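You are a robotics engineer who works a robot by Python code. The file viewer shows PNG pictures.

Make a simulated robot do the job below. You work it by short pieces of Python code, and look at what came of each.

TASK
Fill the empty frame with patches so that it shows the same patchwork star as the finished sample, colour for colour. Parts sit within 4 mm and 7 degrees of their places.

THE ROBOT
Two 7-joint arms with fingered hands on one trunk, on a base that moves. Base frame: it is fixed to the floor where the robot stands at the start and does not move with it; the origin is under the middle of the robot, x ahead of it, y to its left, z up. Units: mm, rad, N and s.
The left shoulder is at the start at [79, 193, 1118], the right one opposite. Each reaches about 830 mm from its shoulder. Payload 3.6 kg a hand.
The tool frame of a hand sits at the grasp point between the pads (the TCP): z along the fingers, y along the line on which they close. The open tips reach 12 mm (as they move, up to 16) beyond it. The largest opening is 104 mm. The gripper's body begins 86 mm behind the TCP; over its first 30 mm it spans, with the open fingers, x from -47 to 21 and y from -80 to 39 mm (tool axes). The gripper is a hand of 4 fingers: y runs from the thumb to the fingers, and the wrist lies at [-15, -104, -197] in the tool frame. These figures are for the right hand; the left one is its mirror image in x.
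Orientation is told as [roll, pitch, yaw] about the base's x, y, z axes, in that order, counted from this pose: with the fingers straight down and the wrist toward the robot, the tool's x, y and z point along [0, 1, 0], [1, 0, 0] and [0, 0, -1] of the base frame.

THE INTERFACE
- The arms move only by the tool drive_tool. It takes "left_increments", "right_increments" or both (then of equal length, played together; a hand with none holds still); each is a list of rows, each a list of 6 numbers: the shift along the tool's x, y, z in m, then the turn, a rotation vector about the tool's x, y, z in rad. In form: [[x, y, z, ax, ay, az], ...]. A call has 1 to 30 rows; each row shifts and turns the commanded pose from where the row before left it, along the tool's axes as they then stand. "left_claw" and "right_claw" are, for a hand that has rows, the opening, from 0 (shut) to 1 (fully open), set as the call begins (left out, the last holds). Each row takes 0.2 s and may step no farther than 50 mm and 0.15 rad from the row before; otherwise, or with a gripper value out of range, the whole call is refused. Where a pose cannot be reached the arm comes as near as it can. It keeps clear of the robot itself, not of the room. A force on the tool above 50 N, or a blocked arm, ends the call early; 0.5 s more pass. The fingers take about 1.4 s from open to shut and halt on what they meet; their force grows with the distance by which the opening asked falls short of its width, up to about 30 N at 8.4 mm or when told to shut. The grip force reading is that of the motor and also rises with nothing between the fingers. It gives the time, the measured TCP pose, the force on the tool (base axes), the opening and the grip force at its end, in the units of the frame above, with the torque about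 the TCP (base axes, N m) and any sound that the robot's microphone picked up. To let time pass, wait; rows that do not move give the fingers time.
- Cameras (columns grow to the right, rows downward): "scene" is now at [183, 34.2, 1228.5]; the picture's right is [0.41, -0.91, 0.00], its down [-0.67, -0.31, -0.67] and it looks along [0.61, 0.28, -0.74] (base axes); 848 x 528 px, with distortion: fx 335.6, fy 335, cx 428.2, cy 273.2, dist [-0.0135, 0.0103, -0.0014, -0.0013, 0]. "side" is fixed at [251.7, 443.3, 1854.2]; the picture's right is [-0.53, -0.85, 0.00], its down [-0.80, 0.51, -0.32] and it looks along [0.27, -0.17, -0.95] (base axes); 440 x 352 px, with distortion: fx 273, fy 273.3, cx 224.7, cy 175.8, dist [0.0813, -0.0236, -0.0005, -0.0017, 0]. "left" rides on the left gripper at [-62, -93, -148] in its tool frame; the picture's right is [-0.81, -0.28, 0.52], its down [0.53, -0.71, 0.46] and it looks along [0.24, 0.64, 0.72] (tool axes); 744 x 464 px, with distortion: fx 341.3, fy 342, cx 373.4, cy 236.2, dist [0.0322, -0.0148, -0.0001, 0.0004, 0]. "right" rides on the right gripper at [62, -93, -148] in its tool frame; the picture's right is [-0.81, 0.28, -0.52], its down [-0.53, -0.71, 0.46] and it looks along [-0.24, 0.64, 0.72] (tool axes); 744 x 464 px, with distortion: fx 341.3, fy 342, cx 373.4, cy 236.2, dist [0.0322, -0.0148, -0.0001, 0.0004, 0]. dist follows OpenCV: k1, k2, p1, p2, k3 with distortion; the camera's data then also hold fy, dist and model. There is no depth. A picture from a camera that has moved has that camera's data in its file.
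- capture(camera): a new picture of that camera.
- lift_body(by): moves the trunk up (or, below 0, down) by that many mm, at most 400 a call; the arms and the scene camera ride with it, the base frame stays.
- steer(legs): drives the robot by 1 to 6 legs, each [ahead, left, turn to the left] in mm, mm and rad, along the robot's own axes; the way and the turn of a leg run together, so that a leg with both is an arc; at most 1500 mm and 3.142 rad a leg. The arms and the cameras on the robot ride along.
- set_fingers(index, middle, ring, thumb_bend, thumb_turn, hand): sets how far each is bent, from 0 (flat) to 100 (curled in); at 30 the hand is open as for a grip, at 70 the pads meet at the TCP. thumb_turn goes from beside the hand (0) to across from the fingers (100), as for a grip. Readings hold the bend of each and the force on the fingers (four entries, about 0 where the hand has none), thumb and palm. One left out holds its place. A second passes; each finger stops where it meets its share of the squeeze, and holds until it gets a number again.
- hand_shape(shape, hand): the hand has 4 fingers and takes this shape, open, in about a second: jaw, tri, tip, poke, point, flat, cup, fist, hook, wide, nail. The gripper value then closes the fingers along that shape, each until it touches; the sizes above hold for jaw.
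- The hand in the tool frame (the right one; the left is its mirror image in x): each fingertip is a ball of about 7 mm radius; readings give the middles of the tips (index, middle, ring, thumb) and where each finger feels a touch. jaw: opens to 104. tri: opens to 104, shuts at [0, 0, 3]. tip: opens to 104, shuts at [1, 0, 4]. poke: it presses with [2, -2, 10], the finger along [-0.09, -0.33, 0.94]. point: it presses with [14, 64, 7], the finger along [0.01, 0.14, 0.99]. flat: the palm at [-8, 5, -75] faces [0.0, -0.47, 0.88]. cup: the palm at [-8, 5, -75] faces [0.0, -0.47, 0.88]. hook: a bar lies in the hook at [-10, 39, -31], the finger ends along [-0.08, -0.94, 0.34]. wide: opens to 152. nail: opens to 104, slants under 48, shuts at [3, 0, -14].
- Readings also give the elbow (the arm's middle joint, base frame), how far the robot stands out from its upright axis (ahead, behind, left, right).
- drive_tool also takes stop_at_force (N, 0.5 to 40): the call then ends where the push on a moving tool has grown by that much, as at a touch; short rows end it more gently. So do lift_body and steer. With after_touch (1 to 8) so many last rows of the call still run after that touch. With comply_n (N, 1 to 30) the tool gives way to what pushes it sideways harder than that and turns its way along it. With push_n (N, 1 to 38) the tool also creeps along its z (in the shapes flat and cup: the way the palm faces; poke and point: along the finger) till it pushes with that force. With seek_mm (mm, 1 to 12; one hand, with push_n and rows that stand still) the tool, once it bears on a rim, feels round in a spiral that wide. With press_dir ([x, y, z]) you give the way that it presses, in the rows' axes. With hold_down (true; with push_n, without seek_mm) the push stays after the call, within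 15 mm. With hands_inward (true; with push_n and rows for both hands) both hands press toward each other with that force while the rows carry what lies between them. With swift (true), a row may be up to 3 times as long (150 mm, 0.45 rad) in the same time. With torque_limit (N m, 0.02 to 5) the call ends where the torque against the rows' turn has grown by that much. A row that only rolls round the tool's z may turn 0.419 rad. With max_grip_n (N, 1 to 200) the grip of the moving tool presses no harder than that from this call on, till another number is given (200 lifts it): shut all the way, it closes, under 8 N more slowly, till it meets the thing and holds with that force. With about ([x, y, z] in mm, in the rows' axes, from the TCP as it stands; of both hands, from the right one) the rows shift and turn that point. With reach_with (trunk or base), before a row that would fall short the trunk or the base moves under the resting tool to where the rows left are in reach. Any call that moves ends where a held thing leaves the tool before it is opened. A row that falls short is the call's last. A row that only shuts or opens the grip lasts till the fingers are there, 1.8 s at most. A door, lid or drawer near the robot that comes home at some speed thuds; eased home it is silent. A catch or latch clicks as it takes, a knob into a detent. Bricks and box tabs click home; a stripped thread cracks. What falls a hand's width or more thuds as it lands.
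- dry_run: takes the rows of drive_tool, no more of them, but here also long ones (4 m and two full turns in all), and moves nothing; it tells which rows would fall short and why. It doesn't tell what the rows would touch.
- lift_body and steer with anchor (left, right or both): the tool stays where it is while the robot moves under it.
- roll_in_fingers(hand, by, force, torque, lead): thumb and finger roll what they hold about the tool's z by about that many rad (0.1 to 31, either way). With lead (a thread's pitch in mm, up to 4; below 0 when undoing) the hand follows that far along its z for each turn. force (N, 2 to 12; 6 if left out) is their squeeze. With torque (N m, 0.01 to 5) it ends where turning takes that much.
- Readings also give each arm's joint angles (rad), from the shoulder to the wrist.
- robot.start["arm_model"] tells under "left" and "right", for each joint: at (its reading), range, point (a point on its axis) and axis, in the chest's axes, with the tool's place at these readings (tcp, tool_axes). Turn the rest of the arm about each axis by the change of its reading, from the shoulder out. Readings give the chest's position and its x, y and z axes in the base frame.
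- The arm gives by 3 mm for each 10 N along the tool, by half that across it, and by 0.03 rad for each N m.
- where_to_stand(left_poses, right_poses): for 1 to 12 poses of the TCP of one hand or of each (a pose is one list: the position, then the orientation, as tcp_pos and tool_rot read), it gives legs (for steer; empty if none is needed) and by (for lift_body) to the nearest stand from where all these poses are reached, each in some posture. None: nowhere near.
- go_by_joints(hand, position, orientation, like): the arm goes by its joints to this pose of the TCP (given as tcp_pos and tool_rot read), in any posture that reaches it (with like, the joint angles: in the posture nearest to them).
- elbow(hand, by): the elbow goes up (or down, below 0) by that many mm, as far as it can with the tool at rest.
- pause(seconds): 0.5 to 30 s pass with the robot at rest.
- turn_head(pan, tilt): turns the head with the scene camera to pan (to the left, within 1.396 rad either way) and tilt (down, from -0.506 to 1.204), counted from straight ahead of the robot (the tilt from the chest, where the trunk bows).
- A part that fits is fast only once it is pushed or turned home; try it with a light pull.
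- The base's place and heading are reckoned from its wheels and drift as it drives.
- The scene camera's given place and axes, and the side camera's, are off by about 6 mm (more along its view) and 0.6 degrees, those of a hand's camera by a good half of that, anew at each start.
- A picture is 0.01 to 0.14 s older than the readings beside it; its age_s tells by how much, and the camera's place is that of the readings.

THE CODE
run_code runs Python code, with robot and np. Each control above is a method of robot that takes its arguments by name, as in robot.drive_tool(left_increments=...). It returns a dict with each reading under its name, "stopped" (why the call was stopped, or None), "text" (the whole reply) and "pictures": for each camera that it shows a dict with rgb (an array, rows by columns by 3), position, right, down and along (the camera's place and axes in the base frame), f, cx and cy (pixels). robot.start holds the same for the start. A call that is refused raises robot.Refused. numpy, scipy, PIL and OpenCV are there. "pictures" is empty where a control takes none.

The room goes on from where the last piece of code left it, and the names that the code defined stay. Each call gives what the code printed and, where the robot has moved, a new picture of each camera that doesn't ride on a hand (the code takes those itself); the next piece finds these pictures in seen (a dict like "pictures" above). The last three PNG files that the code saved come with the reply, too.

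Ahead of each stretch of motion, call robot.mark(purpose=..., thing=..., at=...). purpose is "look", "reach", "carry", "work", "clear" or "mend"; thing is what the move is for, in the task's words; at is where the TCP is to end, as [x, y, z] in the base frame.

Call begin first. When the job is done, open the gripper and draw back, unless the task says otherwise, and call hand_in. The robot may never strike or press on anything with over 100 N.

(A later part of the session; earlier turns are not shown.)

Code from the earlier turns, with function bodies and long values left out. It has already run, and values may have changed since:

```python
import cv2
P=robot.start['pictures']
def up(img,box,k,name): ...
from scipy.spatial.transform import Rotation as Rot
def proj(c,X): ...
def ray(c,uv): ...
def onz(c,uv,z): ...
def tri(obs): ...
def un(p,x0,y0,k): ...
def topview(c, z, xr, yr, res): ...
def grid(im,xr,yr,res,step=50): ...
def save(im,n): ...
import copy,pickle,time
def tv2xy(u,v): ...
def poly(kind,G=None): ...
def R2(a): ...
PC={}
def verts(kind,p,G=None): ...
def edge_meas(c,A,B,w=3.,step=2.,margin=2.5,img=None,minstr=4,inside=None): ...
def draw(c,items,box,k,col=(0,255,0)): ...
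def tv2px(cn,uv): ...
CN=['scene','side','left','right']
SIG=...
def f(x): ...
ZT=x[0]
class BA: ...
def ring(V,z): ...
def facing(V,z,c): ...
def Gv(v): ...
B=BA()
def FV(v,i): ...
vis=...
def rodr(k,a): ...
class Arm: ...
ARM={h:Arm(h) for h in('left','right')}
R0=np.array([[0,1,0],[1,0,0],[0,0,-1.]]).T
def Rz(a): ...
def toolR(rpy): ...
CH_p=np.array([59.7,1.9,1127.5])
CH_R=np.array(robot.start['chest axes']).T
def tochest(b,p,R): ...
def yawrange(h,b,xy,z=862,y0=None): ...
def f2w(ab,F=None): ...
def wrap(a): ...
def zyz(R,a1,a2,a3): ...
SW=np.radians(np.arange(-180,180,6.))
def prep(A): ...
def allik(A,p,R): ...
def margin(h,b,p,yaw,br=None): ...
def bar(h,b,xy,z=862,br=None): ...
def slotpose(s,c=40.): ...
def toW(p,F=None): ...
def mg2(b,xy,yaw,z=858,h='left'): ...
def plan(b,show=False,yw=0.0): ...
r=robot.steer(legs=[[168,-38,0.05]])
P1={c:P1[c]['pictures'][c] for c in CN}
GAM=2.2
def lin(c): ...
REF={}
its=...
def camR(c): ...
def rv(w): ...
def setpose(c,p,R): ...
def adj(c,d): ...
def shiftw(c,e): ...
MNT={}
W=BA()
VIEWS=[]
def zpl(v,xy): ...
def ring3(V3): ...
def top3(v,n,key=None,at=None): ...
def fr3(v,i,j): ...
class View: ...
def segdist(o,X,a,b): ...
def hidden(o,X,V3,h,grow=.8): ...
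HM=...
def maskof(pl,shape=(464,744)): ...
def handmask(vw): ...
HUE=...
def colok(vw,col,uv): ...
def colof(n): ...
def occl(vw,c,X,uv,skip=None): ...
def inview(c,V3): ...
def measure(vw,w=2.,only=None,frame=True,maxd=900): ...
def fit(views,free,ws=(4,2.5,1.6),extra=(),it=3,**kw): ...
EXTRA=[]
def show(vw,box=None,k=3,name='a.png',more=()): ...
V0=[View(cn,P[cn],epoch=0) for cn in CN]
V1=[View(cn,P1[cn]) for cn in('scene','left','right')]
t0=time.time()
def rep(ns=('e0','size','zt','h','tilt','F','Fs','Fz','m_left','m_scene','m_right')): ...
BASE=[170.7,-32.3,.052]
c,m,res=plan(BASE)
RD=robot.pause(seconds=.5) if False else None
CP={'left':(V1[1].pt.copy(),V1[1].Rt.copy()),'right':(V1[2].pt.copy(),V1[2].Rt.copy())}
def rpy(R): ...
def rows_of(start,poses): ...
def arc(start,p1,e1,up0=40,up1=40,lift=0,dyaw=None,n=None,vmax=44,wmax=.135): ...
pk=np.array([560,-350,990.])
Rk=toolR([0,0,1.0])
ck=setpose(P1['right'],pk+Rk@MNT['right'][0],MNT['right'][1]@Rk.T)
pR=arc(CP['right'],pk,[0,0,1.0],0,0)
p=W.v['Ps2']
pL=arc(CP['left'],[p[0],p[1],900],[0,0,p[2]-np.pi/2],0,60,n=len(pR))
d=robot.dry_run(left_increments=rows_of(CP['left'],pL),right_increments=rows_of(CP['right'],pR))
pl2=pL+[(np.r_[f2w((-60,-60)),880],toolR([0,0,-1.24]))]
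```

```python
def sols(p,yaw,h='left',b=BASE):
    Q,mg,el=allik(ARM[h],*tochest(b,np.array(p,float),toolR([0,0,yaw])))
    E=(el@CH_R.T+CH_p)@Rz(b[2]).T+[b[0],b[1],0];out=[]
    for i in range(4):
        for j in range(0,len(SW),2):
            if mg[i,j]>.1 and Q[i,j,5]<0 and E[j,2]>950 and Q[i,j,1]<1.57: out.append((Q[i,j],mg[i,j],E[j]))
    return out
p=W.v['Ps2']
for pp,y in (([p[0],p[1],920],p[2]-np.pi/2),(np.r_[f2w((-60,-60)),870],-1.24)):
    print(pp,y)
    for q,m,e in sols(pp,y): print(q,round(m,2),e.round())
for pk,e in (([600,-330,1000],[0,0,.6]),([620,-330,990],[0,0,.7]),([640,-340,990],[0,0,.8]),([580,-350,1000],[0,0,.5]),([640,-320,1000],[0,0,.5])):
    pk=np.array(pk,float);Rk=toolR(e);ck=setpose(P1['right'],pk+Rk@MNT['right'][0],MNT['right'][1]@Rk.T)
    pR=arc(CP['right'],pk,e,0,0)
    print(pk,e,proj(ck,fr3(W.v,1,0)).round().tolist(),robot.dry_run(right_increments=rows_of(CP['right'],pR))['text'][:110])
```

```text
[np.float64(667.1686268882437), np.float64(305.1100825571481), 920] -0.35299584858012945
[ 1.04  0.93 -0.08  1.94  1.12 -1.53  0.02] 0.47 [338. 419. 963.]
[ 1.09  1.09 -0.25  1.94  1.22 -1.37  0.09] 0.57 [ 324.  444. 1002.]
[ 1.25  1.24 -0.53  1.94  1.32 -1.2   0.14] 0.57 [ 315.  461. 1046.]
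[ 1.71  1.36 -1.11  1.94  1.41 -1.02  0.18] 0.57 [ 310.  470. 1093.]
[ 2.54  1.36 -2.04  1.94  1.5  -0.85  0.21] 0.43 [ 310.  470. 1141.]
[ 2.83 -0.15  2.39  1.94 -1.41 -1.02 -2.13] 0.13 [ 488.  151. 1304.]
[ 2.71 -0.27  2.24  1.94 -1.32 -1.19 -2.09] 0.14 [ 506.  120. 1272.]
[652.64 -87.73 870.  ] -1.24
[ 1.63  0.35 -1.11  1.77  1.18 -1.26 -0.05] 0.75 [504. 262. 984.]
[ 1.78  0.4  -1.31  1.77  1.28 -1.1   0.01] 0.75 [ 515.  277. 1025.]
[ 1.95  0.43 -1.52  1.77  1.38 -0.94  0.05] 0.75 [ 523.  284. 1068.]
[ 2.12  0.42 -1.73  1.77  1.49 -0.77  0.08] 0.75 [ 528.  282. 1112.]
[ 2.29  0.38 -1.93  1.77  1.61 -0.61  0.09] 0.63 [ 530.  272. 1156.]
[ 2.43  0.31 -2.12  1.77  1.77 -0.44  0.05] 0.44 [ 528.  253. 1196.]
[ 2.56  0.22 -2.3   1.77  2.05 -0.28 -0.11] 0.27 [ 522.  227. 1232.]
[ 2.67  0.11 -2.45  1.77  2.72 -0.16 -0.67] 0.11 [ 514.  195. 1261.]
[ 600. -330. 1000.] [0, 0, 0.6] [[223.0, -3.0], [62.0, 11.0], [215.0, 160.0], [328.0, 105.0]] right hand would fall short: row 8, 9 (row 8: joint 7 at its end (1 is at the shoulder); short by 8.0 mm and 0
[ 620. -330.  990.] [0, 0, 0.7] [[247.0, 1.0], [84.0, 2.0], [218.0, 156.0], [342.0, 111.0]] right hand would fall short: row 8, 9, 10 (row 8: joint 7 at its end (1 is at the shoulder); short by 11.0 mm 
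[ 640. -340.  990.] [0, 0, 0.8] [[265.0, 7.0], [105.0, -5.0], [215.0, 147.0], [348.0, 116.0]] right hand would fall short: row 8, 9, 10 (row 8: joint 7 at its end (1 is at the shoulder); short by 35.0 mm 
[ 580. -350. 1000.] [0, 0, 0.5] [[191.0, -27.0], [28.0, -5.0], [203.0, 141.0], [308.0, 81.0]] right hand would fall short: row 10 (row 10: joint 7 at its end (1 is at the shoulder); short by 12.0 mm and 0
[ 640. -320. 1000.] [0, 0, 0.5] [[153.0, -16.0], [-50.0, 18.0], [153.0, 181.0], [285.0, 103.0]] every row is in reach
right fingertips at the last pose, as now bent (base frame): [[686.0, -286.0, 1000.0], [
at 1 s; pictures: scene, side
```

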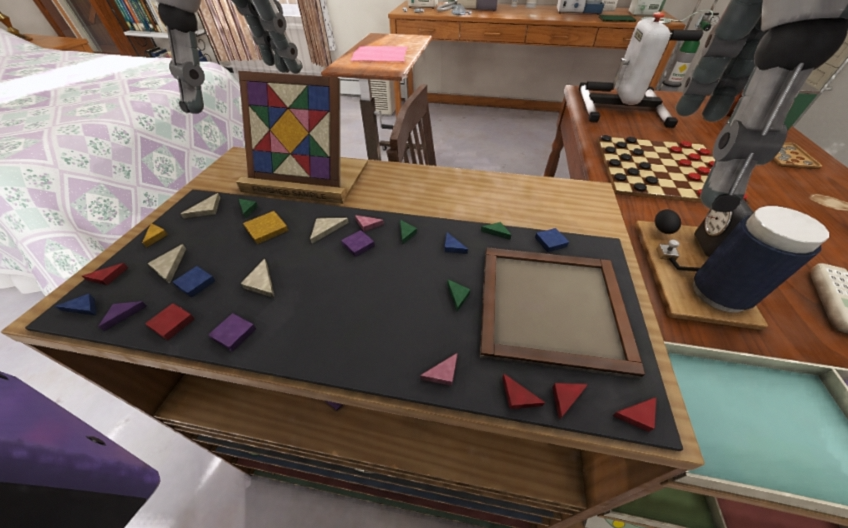

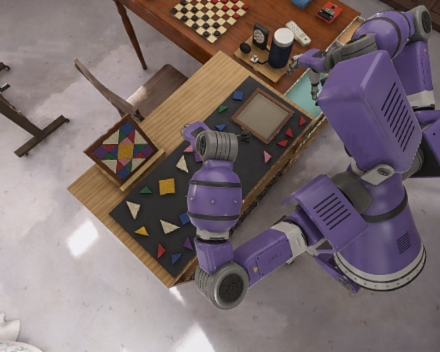

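```python
for pk,e in (([620,-320,1000],[.3,0,.4]),([620,-320,990],[.4,-.1,.3]),([640,-310,980],[.45,0,.4]),([600,-320,1000],[.35,-.15,.3])):
    pk=np.array(pk,float);Rk=toolR(e);ck=setpose(P1['right'],pk+Rk@MNT['right'][0],MNT['right'][1]@Rk.T)
    pR=arc(CP['right'],pk,e,0,0)
    print(pk,e,ck['position'].round(),proj(ck,fr3(W.v,1,0)).round().tolist(),robot.dry_run(right_increments=rows_of(CP['right'],pR))['text'][:210])
```

```text
[ 620. -320. 1000.] [0.3, 0, 0.4] [ 529. -341. 1158.] [[168.0, 77.0], [28.0, 152.0], [202.0, 235.0], [297.0, 137.0]] every row is in reach
right fingertips at the last pose, as now bent (base frame): [[669.0, -290.0, 1002.0], [676.0, -305.0, 996.0], [683.0, -321.0, 995.0], [563.0, -342.0, 1001.0]]
[ 620. -320.  990.] [0.4, -0.1, 0.3] [ 518. -352. 1139.] [[145.0, 125.0], [5.0, 209.0], [192.0, 268.0], [279.0, 166.0]] every row is in reach
right fingertips at the last pose, as now bent (base frame): [[671.0, -296.0, 998.0], [677.0, -310.0, 991.0], [683.0, -326.0, 988.0], [562.0, -336.0, 985.0]]
[ 640. -310.  980.] [0.45, 0, 0.4] [ 559. -353. 1138.] [[179.0, 111.0], [46.0, 198.0], [210.0, 262.0], [305.0, 153.0]] right hand would fall short: row 9 (row 9: joint 7 at its end (1 is at the shoulder); short by 9.0 mm and 0.017 rad; another posture of the arm reaches the last pose; with reach_with the robot looks for a place
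[ 600. -320. 1000.] [0.35, -0.15, 0.3] [ 489. -346. 1143.] [[150.0, 125.0], [11.0, 199.0], [198.0, 263.0], [280.0, 170.0]] every row is in reach
right fingertips at the last pose, as now bent (base frame): [[651.0, -296.0, 1010.0], [657.0, -310.0, 1004.0], [663.0, -327.0, 1002.0], [542.0, -336.0, 992.0]]
at 1 s; pictures: scene, side
```

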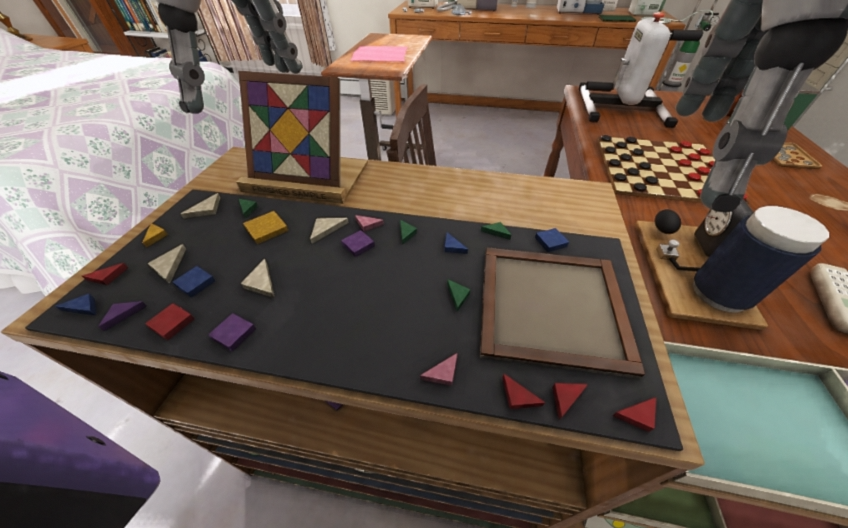

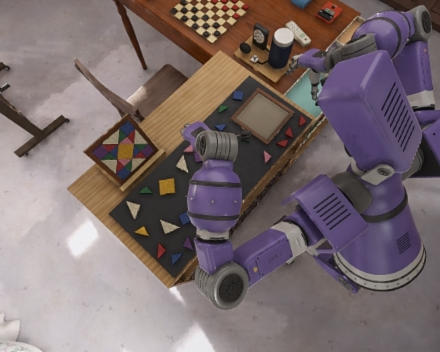

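```python
LOG=[]
def brief(r,h='left'):
    return 't %.1f stop %s pos %s rot %s F %s gap %.1f grip %.1f tips %s ff %s q %s elbow %s chest %s'%(r['time'],r['stopped'],r[h+'_tcp_pos'],r[h+'_tool_rot'],r[h+'_ft_force'],r[h+'_finger_gap'],r[h+'_grip_force'],r[h+'_fingertips'],r[h+'_finger forces'],r[h+'_joint angles'],r[h+'_elbow'],r['chest position'])
def drive(poses,h='left',claw=None,**kw):
    global RD
    a={h+'_increments':rows_of(CP[h],poses)}
    if claw is not None: a[h+'_claw']=float(claw)
    RD=robot.drive_tool(**a,**kw);CP[h]=poses[-1];LOG.append((h,poses[-1],RD));return RD
pk=np.array([620,-320,990.]);e=[.4,-.1,.3]
robot.mark(purpose='clear',thing='right hand out of the way of the frame',at=list(pk))
r=drive(arc(CP['right'],pk,e,0,0),'right');print(brief(r,'right'));print(r['pictures'].keys())
p=W.v['Ps2'];tgt=[float(p[0]),float(p[1]),925.];yaw=float(p[2]-np.pi/2)
robot.mark(purpose='reach',thing='purple square patch',at=[tgt[0],tgt[1],855])
r=robot.hand_shape(shape='tip',hand='left');print(brief(r))
r=robot.go_by_joints(hand='left',position=tgt,orientation=[0,0,yaw],like=[1.3,1.2,-.6,1.94,1.33,-1.18,.14]);RD=r
CP['left']=(np.array(tgt),toolR([0,0,yaw]));LOG.append(('left',CP['left'],r))
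print(r['text'])
def cap(cn): return robot.capture(camera=cn)['pictures'][cn]
c=cap('left');up(c['rgb'],(0,0,744,464),2,'a.png');cR=cap('right');up(cR['rgb'],(0,0,744,464),2,'b.png')
```

```text
t 3.5 stop None pos [614.5, -318.9, 991.4] rot [0.402, -0.101, 0.3] F [0.5, 0.2, -0.6] gap 103.5 grip 0.1 tips [[6.5, 58.2, 3.4], [-11.3, 58.4, 4.0], [-27.2, 59.5, -0.2], [-0.4, -58.7, 2.2]] ff [0.0, 0.0, 0.1, 0.1, 0.1, 0.1] q [1.962, 1.73, -1.297, 2.096, -1.192, 0.869, -2.995] elbow [254.4, -533.5, 1127.7] chest [228.9, -31.0, 1127.8]
dict_keys([])
t 4.4 stop None pos [571.3, 316.5, 1125.9] rot [0.0, -0.001, 0.056] F [0.2, -0.2, 0.6] gap 103.4 grip 0.1 tips [[-0.9, 58.3, 2.7], [9.3, -4.1, -45.8], [24.1, -8.4, -50.9], [-0.3, -59.2, 1.8]] ff [0.0, 0.1, 0.0, 0.0, 0.1, 0.0] q [0.642, 1.827, 0.494, 2.105, 1.721, -1.396, 0.651] elbow [236.2, 464.4, 1211.8] chest [228.8, -30.8, 1127.8]
time: 6.6
left_tcp_pos: [666.9, 304.4, 925.3]
left_tool_rot: [-0.002, 0.0, -0.35]
left_ft_force: [-0.3, 0.6, -0.2]
left_ft_torque: [0.0, -0.01, 0.0]
left_finger_gap: 103.9
left_grip_force: 0.1
left_shape: tip
left_bend: [30.0, 93.0, 95.0, 30.0, 97.0]
left_finger forces: [0.0, 0.1, 0.0, 0.1, 0.0, 0.0]
left_fingertips: [[0.2, 57.2, 1.8], [9.0, -4.1, -47.2], [25.1, -6.7, -55.2], [0.2, -60.0, 2.0]]
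left_joint angles: [1.281, 1.243, -0.55, 1.934, 1.328, -1.204, 0.136]
left_elbow: [315.3, 459.7, 1047.7]
right_tcp_pos: [615.6, -318.1, 991.7]
right_tool_rot: [0.399, -0.1, 0.3]
right_ft_force: [0.3, -0.3, -0.9]
right_ft_torque: [0.03, 0.0, 0.02]
right_finger_gap: 103.5
right_grip_force: 0.0
right_shape: jaw
right_bend: [30.0, 30.0, 30.0, 30.0, 97.0]
right_finger forces: [0.1, 0.0, 0.0, 0.0, 0.0, 0.0]
right_fingertips: [[6.5, 58.2, 3.4], [-11.3, 58.4, 4.0], [-27.2, 59.5, -0.2], [-0.4, -58.7, 2.2]]
right_joint angles: [2.005, 1.726, -1.332, 2.098, -1.204, 0.878, -2.985]
right_elbow: [253.5, -534.4, 1129.1]
trunk travel left (down, up): [-350.0, 186.0]
robot x, y, heading: [170.3, -32.0, 0.052]
stands out: [582.0, 273.0, 557.0, 567.0]
chest position: [228.7, -30.8, 1128.1]
chest axes: [[0.8503, 0.0472, -0.5242], [-0.0555, 0.9985, 0.0], [0.5234, 0.0291, 0.8516]]
head pan, tilt: [0.424, 0.834]
at 7 s; pictures: scene, side, a.png, b.png
```

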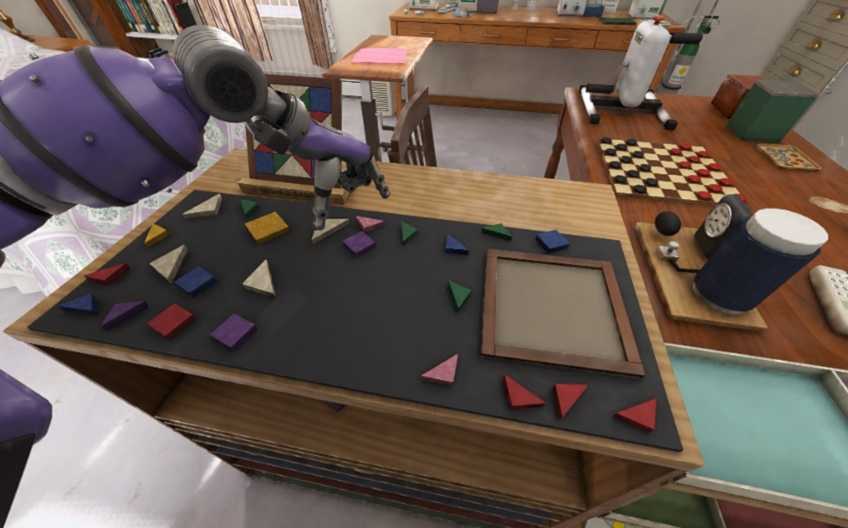

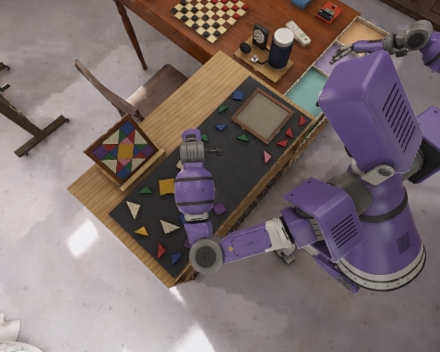

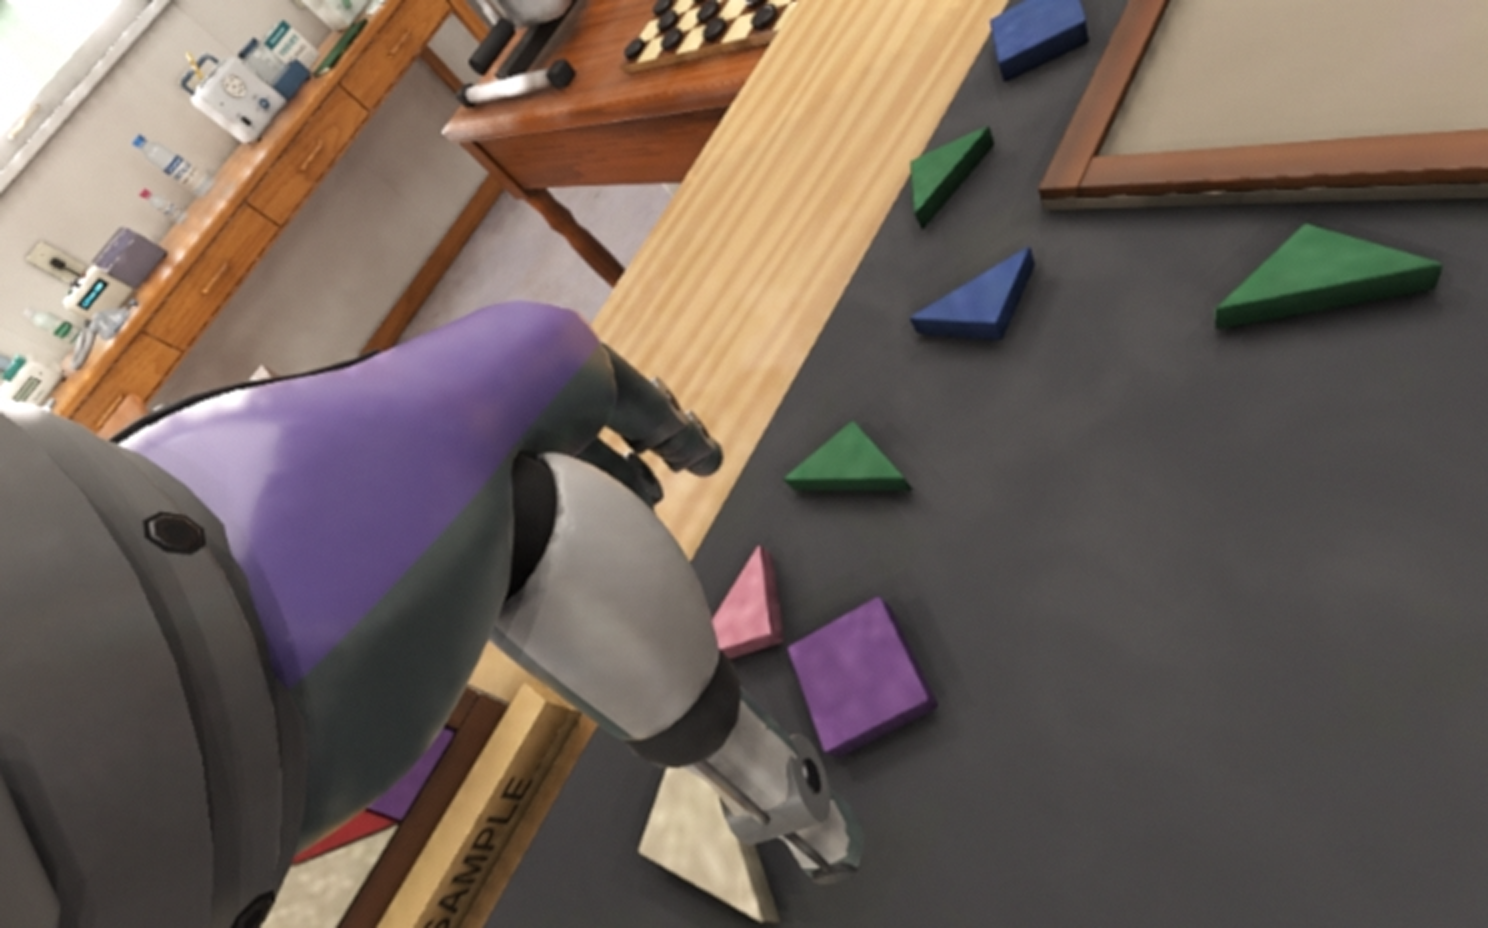

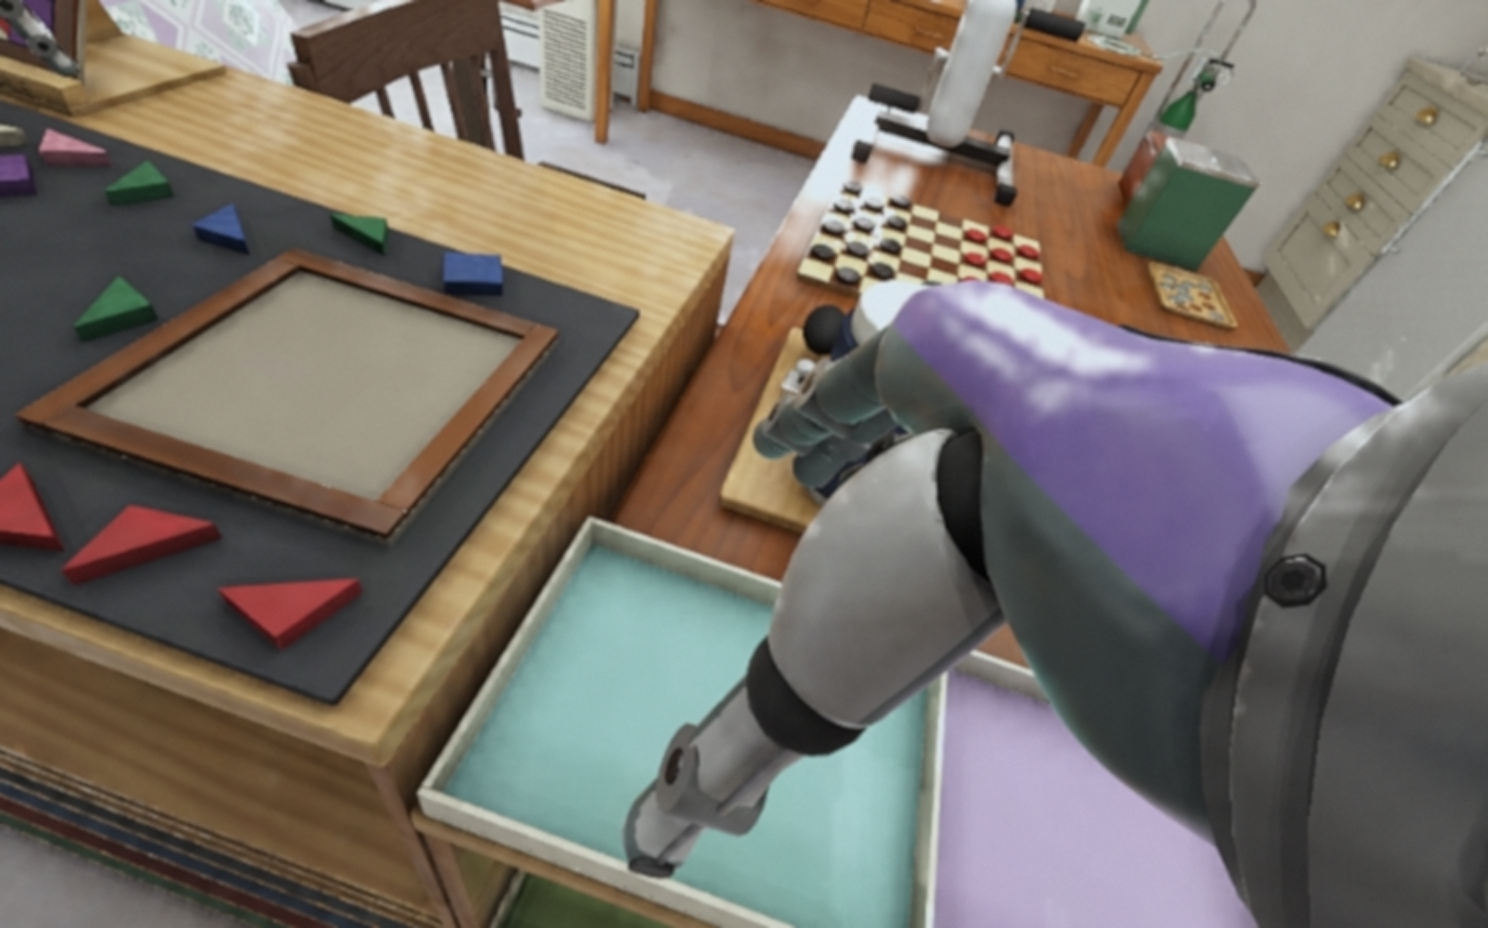

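```python
def leftcaps(rd):
    p=np.array(rd['left_tcp_pos']);R=toolR(rd['left_tool_rot']);T=np.array(rd['left_fingertips']);w=lambda q:p+R@np.array(q,float)
    ix,th=T[0],T[3]
    return [(w(ix),w([-2,(ix[1]+50)/2+4,-38]),11),(w([-2,(ix[1]+50)/2+4,-38]),w([-4,22,-80]),14),(w(th),w([2,(th[1]-50)/2-2,-45]),12),(w([2,(th[1]-50)/2-2,-45]),w([0,-40,-100]),20),
      (w([16,-4,-50]),w([20,28,-52]),22),(w([12,10,-85]),w([15,-60,-150]),36),(w([15,-60,-150]),w([15,-104,-197]),48),(w([-62,-93,-148]),w([-20,-80,-160]),24),(w([15,-104,-197]),np.array(rd['left_elbow']),75)]
def snap(cams=('left',),held=None,pics=None):
    out=[]
    for cn in cams:
        vw=View(cn,pics[cn] if pics else cap(cn),RD,held=held);vw.cp=CP['left']
        if cn!='left': vw.caps=leftcaps(RD)
        out.append(vw)
    return out
for vw in V1: W.pr[vw.id]=(np.zeros(6),np.array([2.]*3+[.004]*3))
V2=snap(('left','right','scene'),pics={'left':c,'right':cR,'scene':seen['scene']})
ids=lambda vs:[v.id for v in vs]
print(fit(V2,ids(V2),ws=(7,5,3)))
print(fit(V2,list(W.v),ws=(3,2,1.6),extra=V0+V1))
rep(('e0','size','zt','h','tilt','F','Fs','Fz','m_left','m_scene','m_right','Ps2',*ids(V2)))
print(V2[0].pt,rpy(V2[0].Rt)*1000,CP['left'][0],rpy(CP['left'][1])*1000)
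show(V2[0],(300,0,744,464),3,'a.png');show(V2[1],(0,50,330,340),4,'b.png')
Fp=W.v['F'].copy()
p=W.v['Ps2'];st=(np.r_[p[:2],856],CP['left'][1])
pl=[st]+arc(st,np.r_[f2w((-60,-60)),880],[0,0,-1.24],50,40,lift=10)
print(len(pl),robot.dry_run(left_increments=rows_of(CP['left'],pl))['text'])
```

```text
(1395, 0.092)
(4222, 0.077)
e0 [-0.25  1.51  0.07] +- [0.61 0.72 0.06]
size [38.18 54.76 37.15 54.07] +- [0.1  0.31 0.09 0.17]
zt [857.56] +- [1.32]
h [10.19] +- [0.15]
tilt [ 1.23 -1.35] +- [1.28 1.36]
F [687.21 -13.42  18.6 ] +- [1.03 0.92 0.11]
Fs [80.18 96.11] +- [0.19 0.23]
Fz [-0.17 -5.  ] +- [0.1 2. ]
m_left [ 1.84 -2.17 -1.67 -0.11  0.21 -0.03] +- [1.19 1.13 1.38 0.1  0.1  0.1 ]
m_scene [ 1.26  1.97  2.08  0.82  0.23 -0.12] +- [1.2  1.27 1.58 0.09 0.11 0.11]
m_right [ 0.52  0.52 -1.32 -0.27  0.28 -0.05] +- [1.26 1.23 1.52 0.1  0.1  0.1 ]
Ps2 [665.64 302.42  69.57] +- [1.11 1.03 0.22]
n7 [ 0.03  0.    0.02  0.01 -0.03  0.03] +- [0.44 0.45 0.42 0.06 0.06 0.07]
n8 [ 0.02  0.05 -0.75 -0.04  0.04  0.02] +- [0.45 0.48 0.44 0.06 0.07 0.07]
n9 [ 0.36 -0.06  0.1  -0.   -0.01 -0.02] +- [0.42 0.43 0.38 0.06 0.06 0.06]
[668.54 303.66 924.86] [  -3.98   -2.48 -352.94] [667.17 305.11 925.  ] [   0.    0. -353.]
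14 every row is in reach
left fingertips at the last pose, as now bent (base frame): [[668.0, -144.0, 878.0], [657.0, -83.0, 927.0], [671.0, -75.0, 935.0], [630.0, -33.0, 878.0]]
at 7 s; pictures: scene, side, a.png, b.png
```

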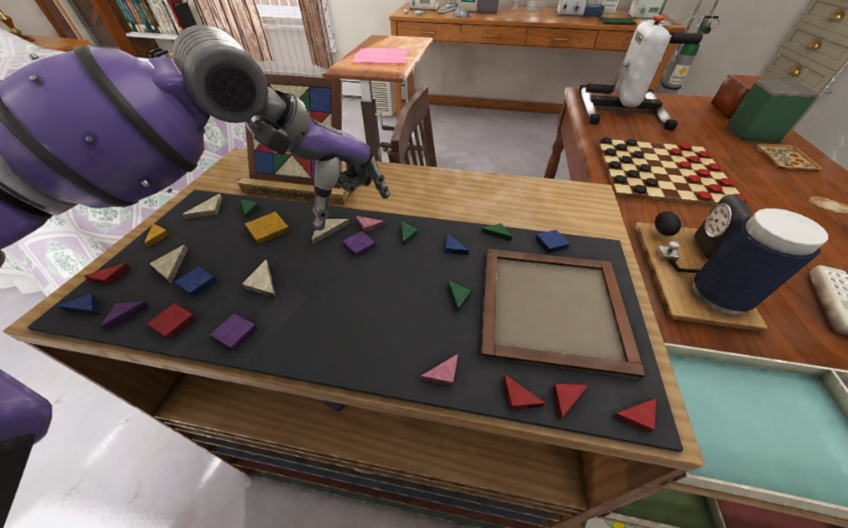

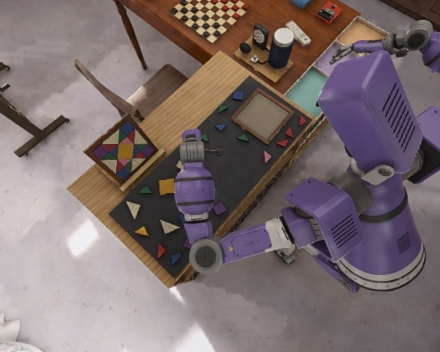

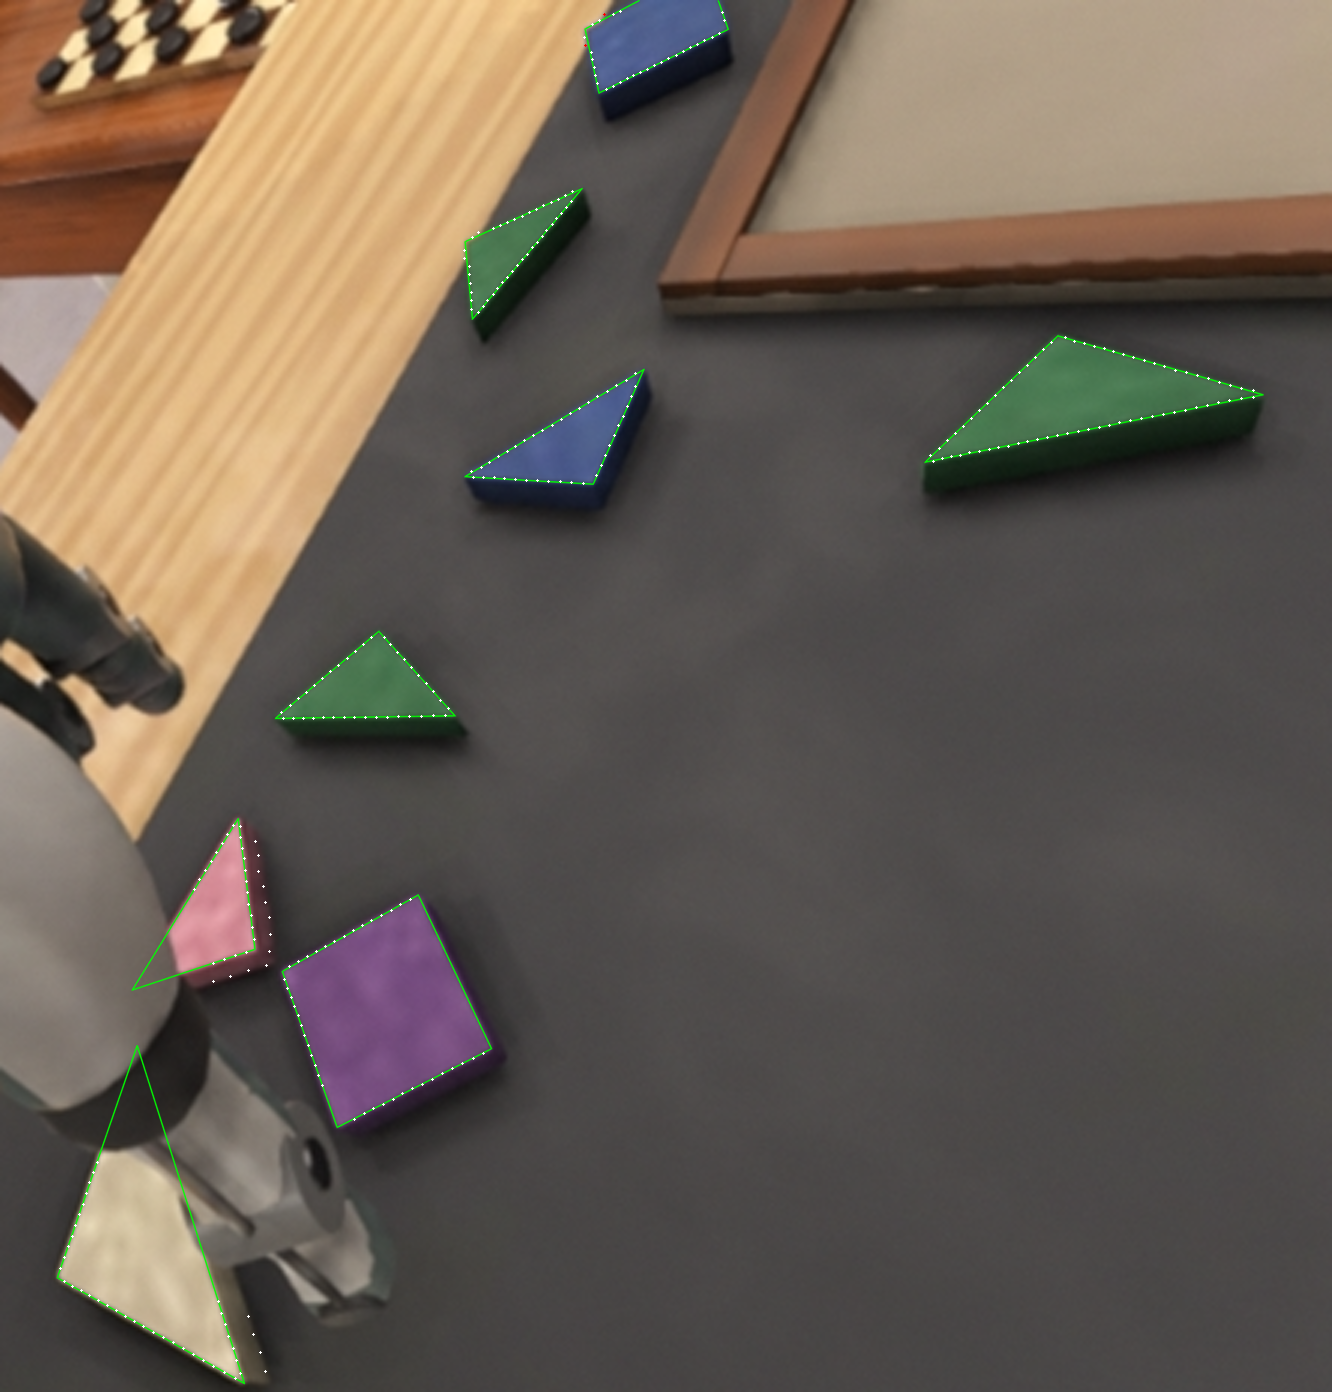

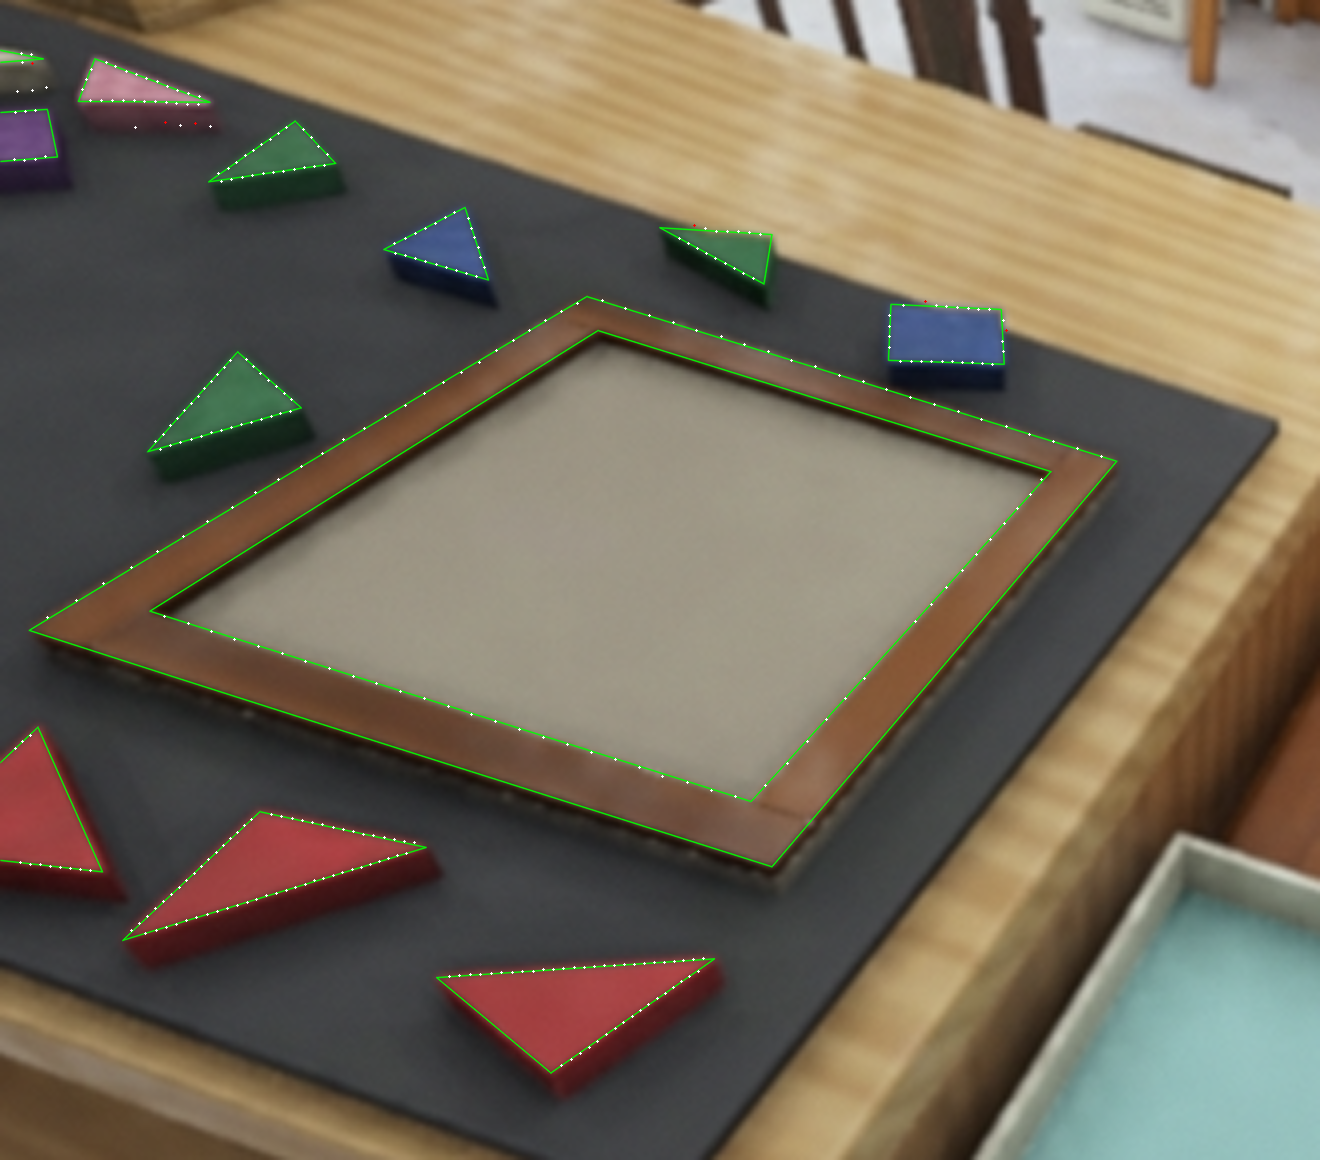

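```python
def meanR(Rs):
    u,_,vt=np.linalg.svd(np.sum(Rs,0));return u@vt
def renom(vw):
    "nominal pose of a left view: mean of command, reading and the camera's own data"
    vw.pc,vw.Rc=vw.pt,vw.Rt
    vw.pt=(vw.pc+np.array(vw.rd['left_tcp_pos'])+vw.cp[0])/3;vw.Rt=meanR([vw.Rc,toolR(vw.rd['left_tool_rot']),vw.cp[1]])
    vw.c=setpose(vw.c,vw.pt+vw.Rt@MNT['left'][0],MNT['left'][1]@vw.Rt.T);vw.cache={}
renom(V2[0])
_snap=snap
def snap(cams=('left',),held=None,pics=None):
    vs=_snap(cams,held,pics)
    for vw in vs:
        if vw.cn=='left': renom(vw)
    return vs
fit(V2,list(W.v),ws=(1.6,),extra=V0+V1);rep(('zt','m_left','Ps2'))
p=W.v['Ps2'];pt,Rt=V2[0].tool();off=CP['left'][0]-pt;print(off)
yaw=p[2]-np.pi/2
r=drive(arc(CP['left'],[p[0]+off[0],p[1]+off[1],875],[0,0,yaw],0,10,n=6,vmax=14),claw=.48);print(brief(r))
V3=snap(('left','scene'))
def balls(vw):
    pt,Rt=vw.tool();c=vw.cam(W.v);out=[]
    for t in np.array(vw.rd['left_fingertips'])[[0,3]]:
        X=pt+Rt@t;d=X-c['position'];d/=np.linalg.norm(d);a=np.cross(d,[0,0,1.]);a/=np.linalg.norm(a);b=np.cross(d,a)
        out.append([X+7*(a*np.cos(t)+b*np.sin(t)) for t in np.linspace(0,2*np.pi,16,endpoint=False)])
    return out
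for vw in V3: measure(vw,3)
show(V3[0],(280,180,480,400),6,'a.png',more=balls(V3[0]))
up(V3[0].c['rgb'],(0,0,744,464),2,'b.png')
up(V3[1].c['rgb'],(290,150,420,280),8,'c.png')
```

```text
zt [857.15] +- [1.33]
m_left [ 1.83 -2.75 -2.24 -0.16  0.1  -0.02] +- [1.19 1.13 1.38 0.1  0.1  0.1 ]
Ps2 [666.07 303.3   69.68] +- [1.11 1.03 0.27]
[-0.41  0.88 -0.35]
t 8.4 stop None pos [665.5, 303.5, 872.7] rot [-0.002, 0.0, -0.35] F [-0.4, 0.2, -0.1] gap 47.3 grip 0.1 tips [[0.8, 32.3, 3.6], [9.0, -4.1, -47.2], [25.1, -6.5, -56.1], [0.2, -33.2, 2.8]] ff [0.0, 0.0, 0.1, 0.0, 0.0, 0.0] q [1.161, 1.243, -0.578, 1.925, 1.26, -1.073, 0.131] elbow [303.6, 457.3, 1036.3] chest [228.8, -30.8, 1128.0]
at 8 s; pictures: scene, side, a.png, b.png, c.png
```

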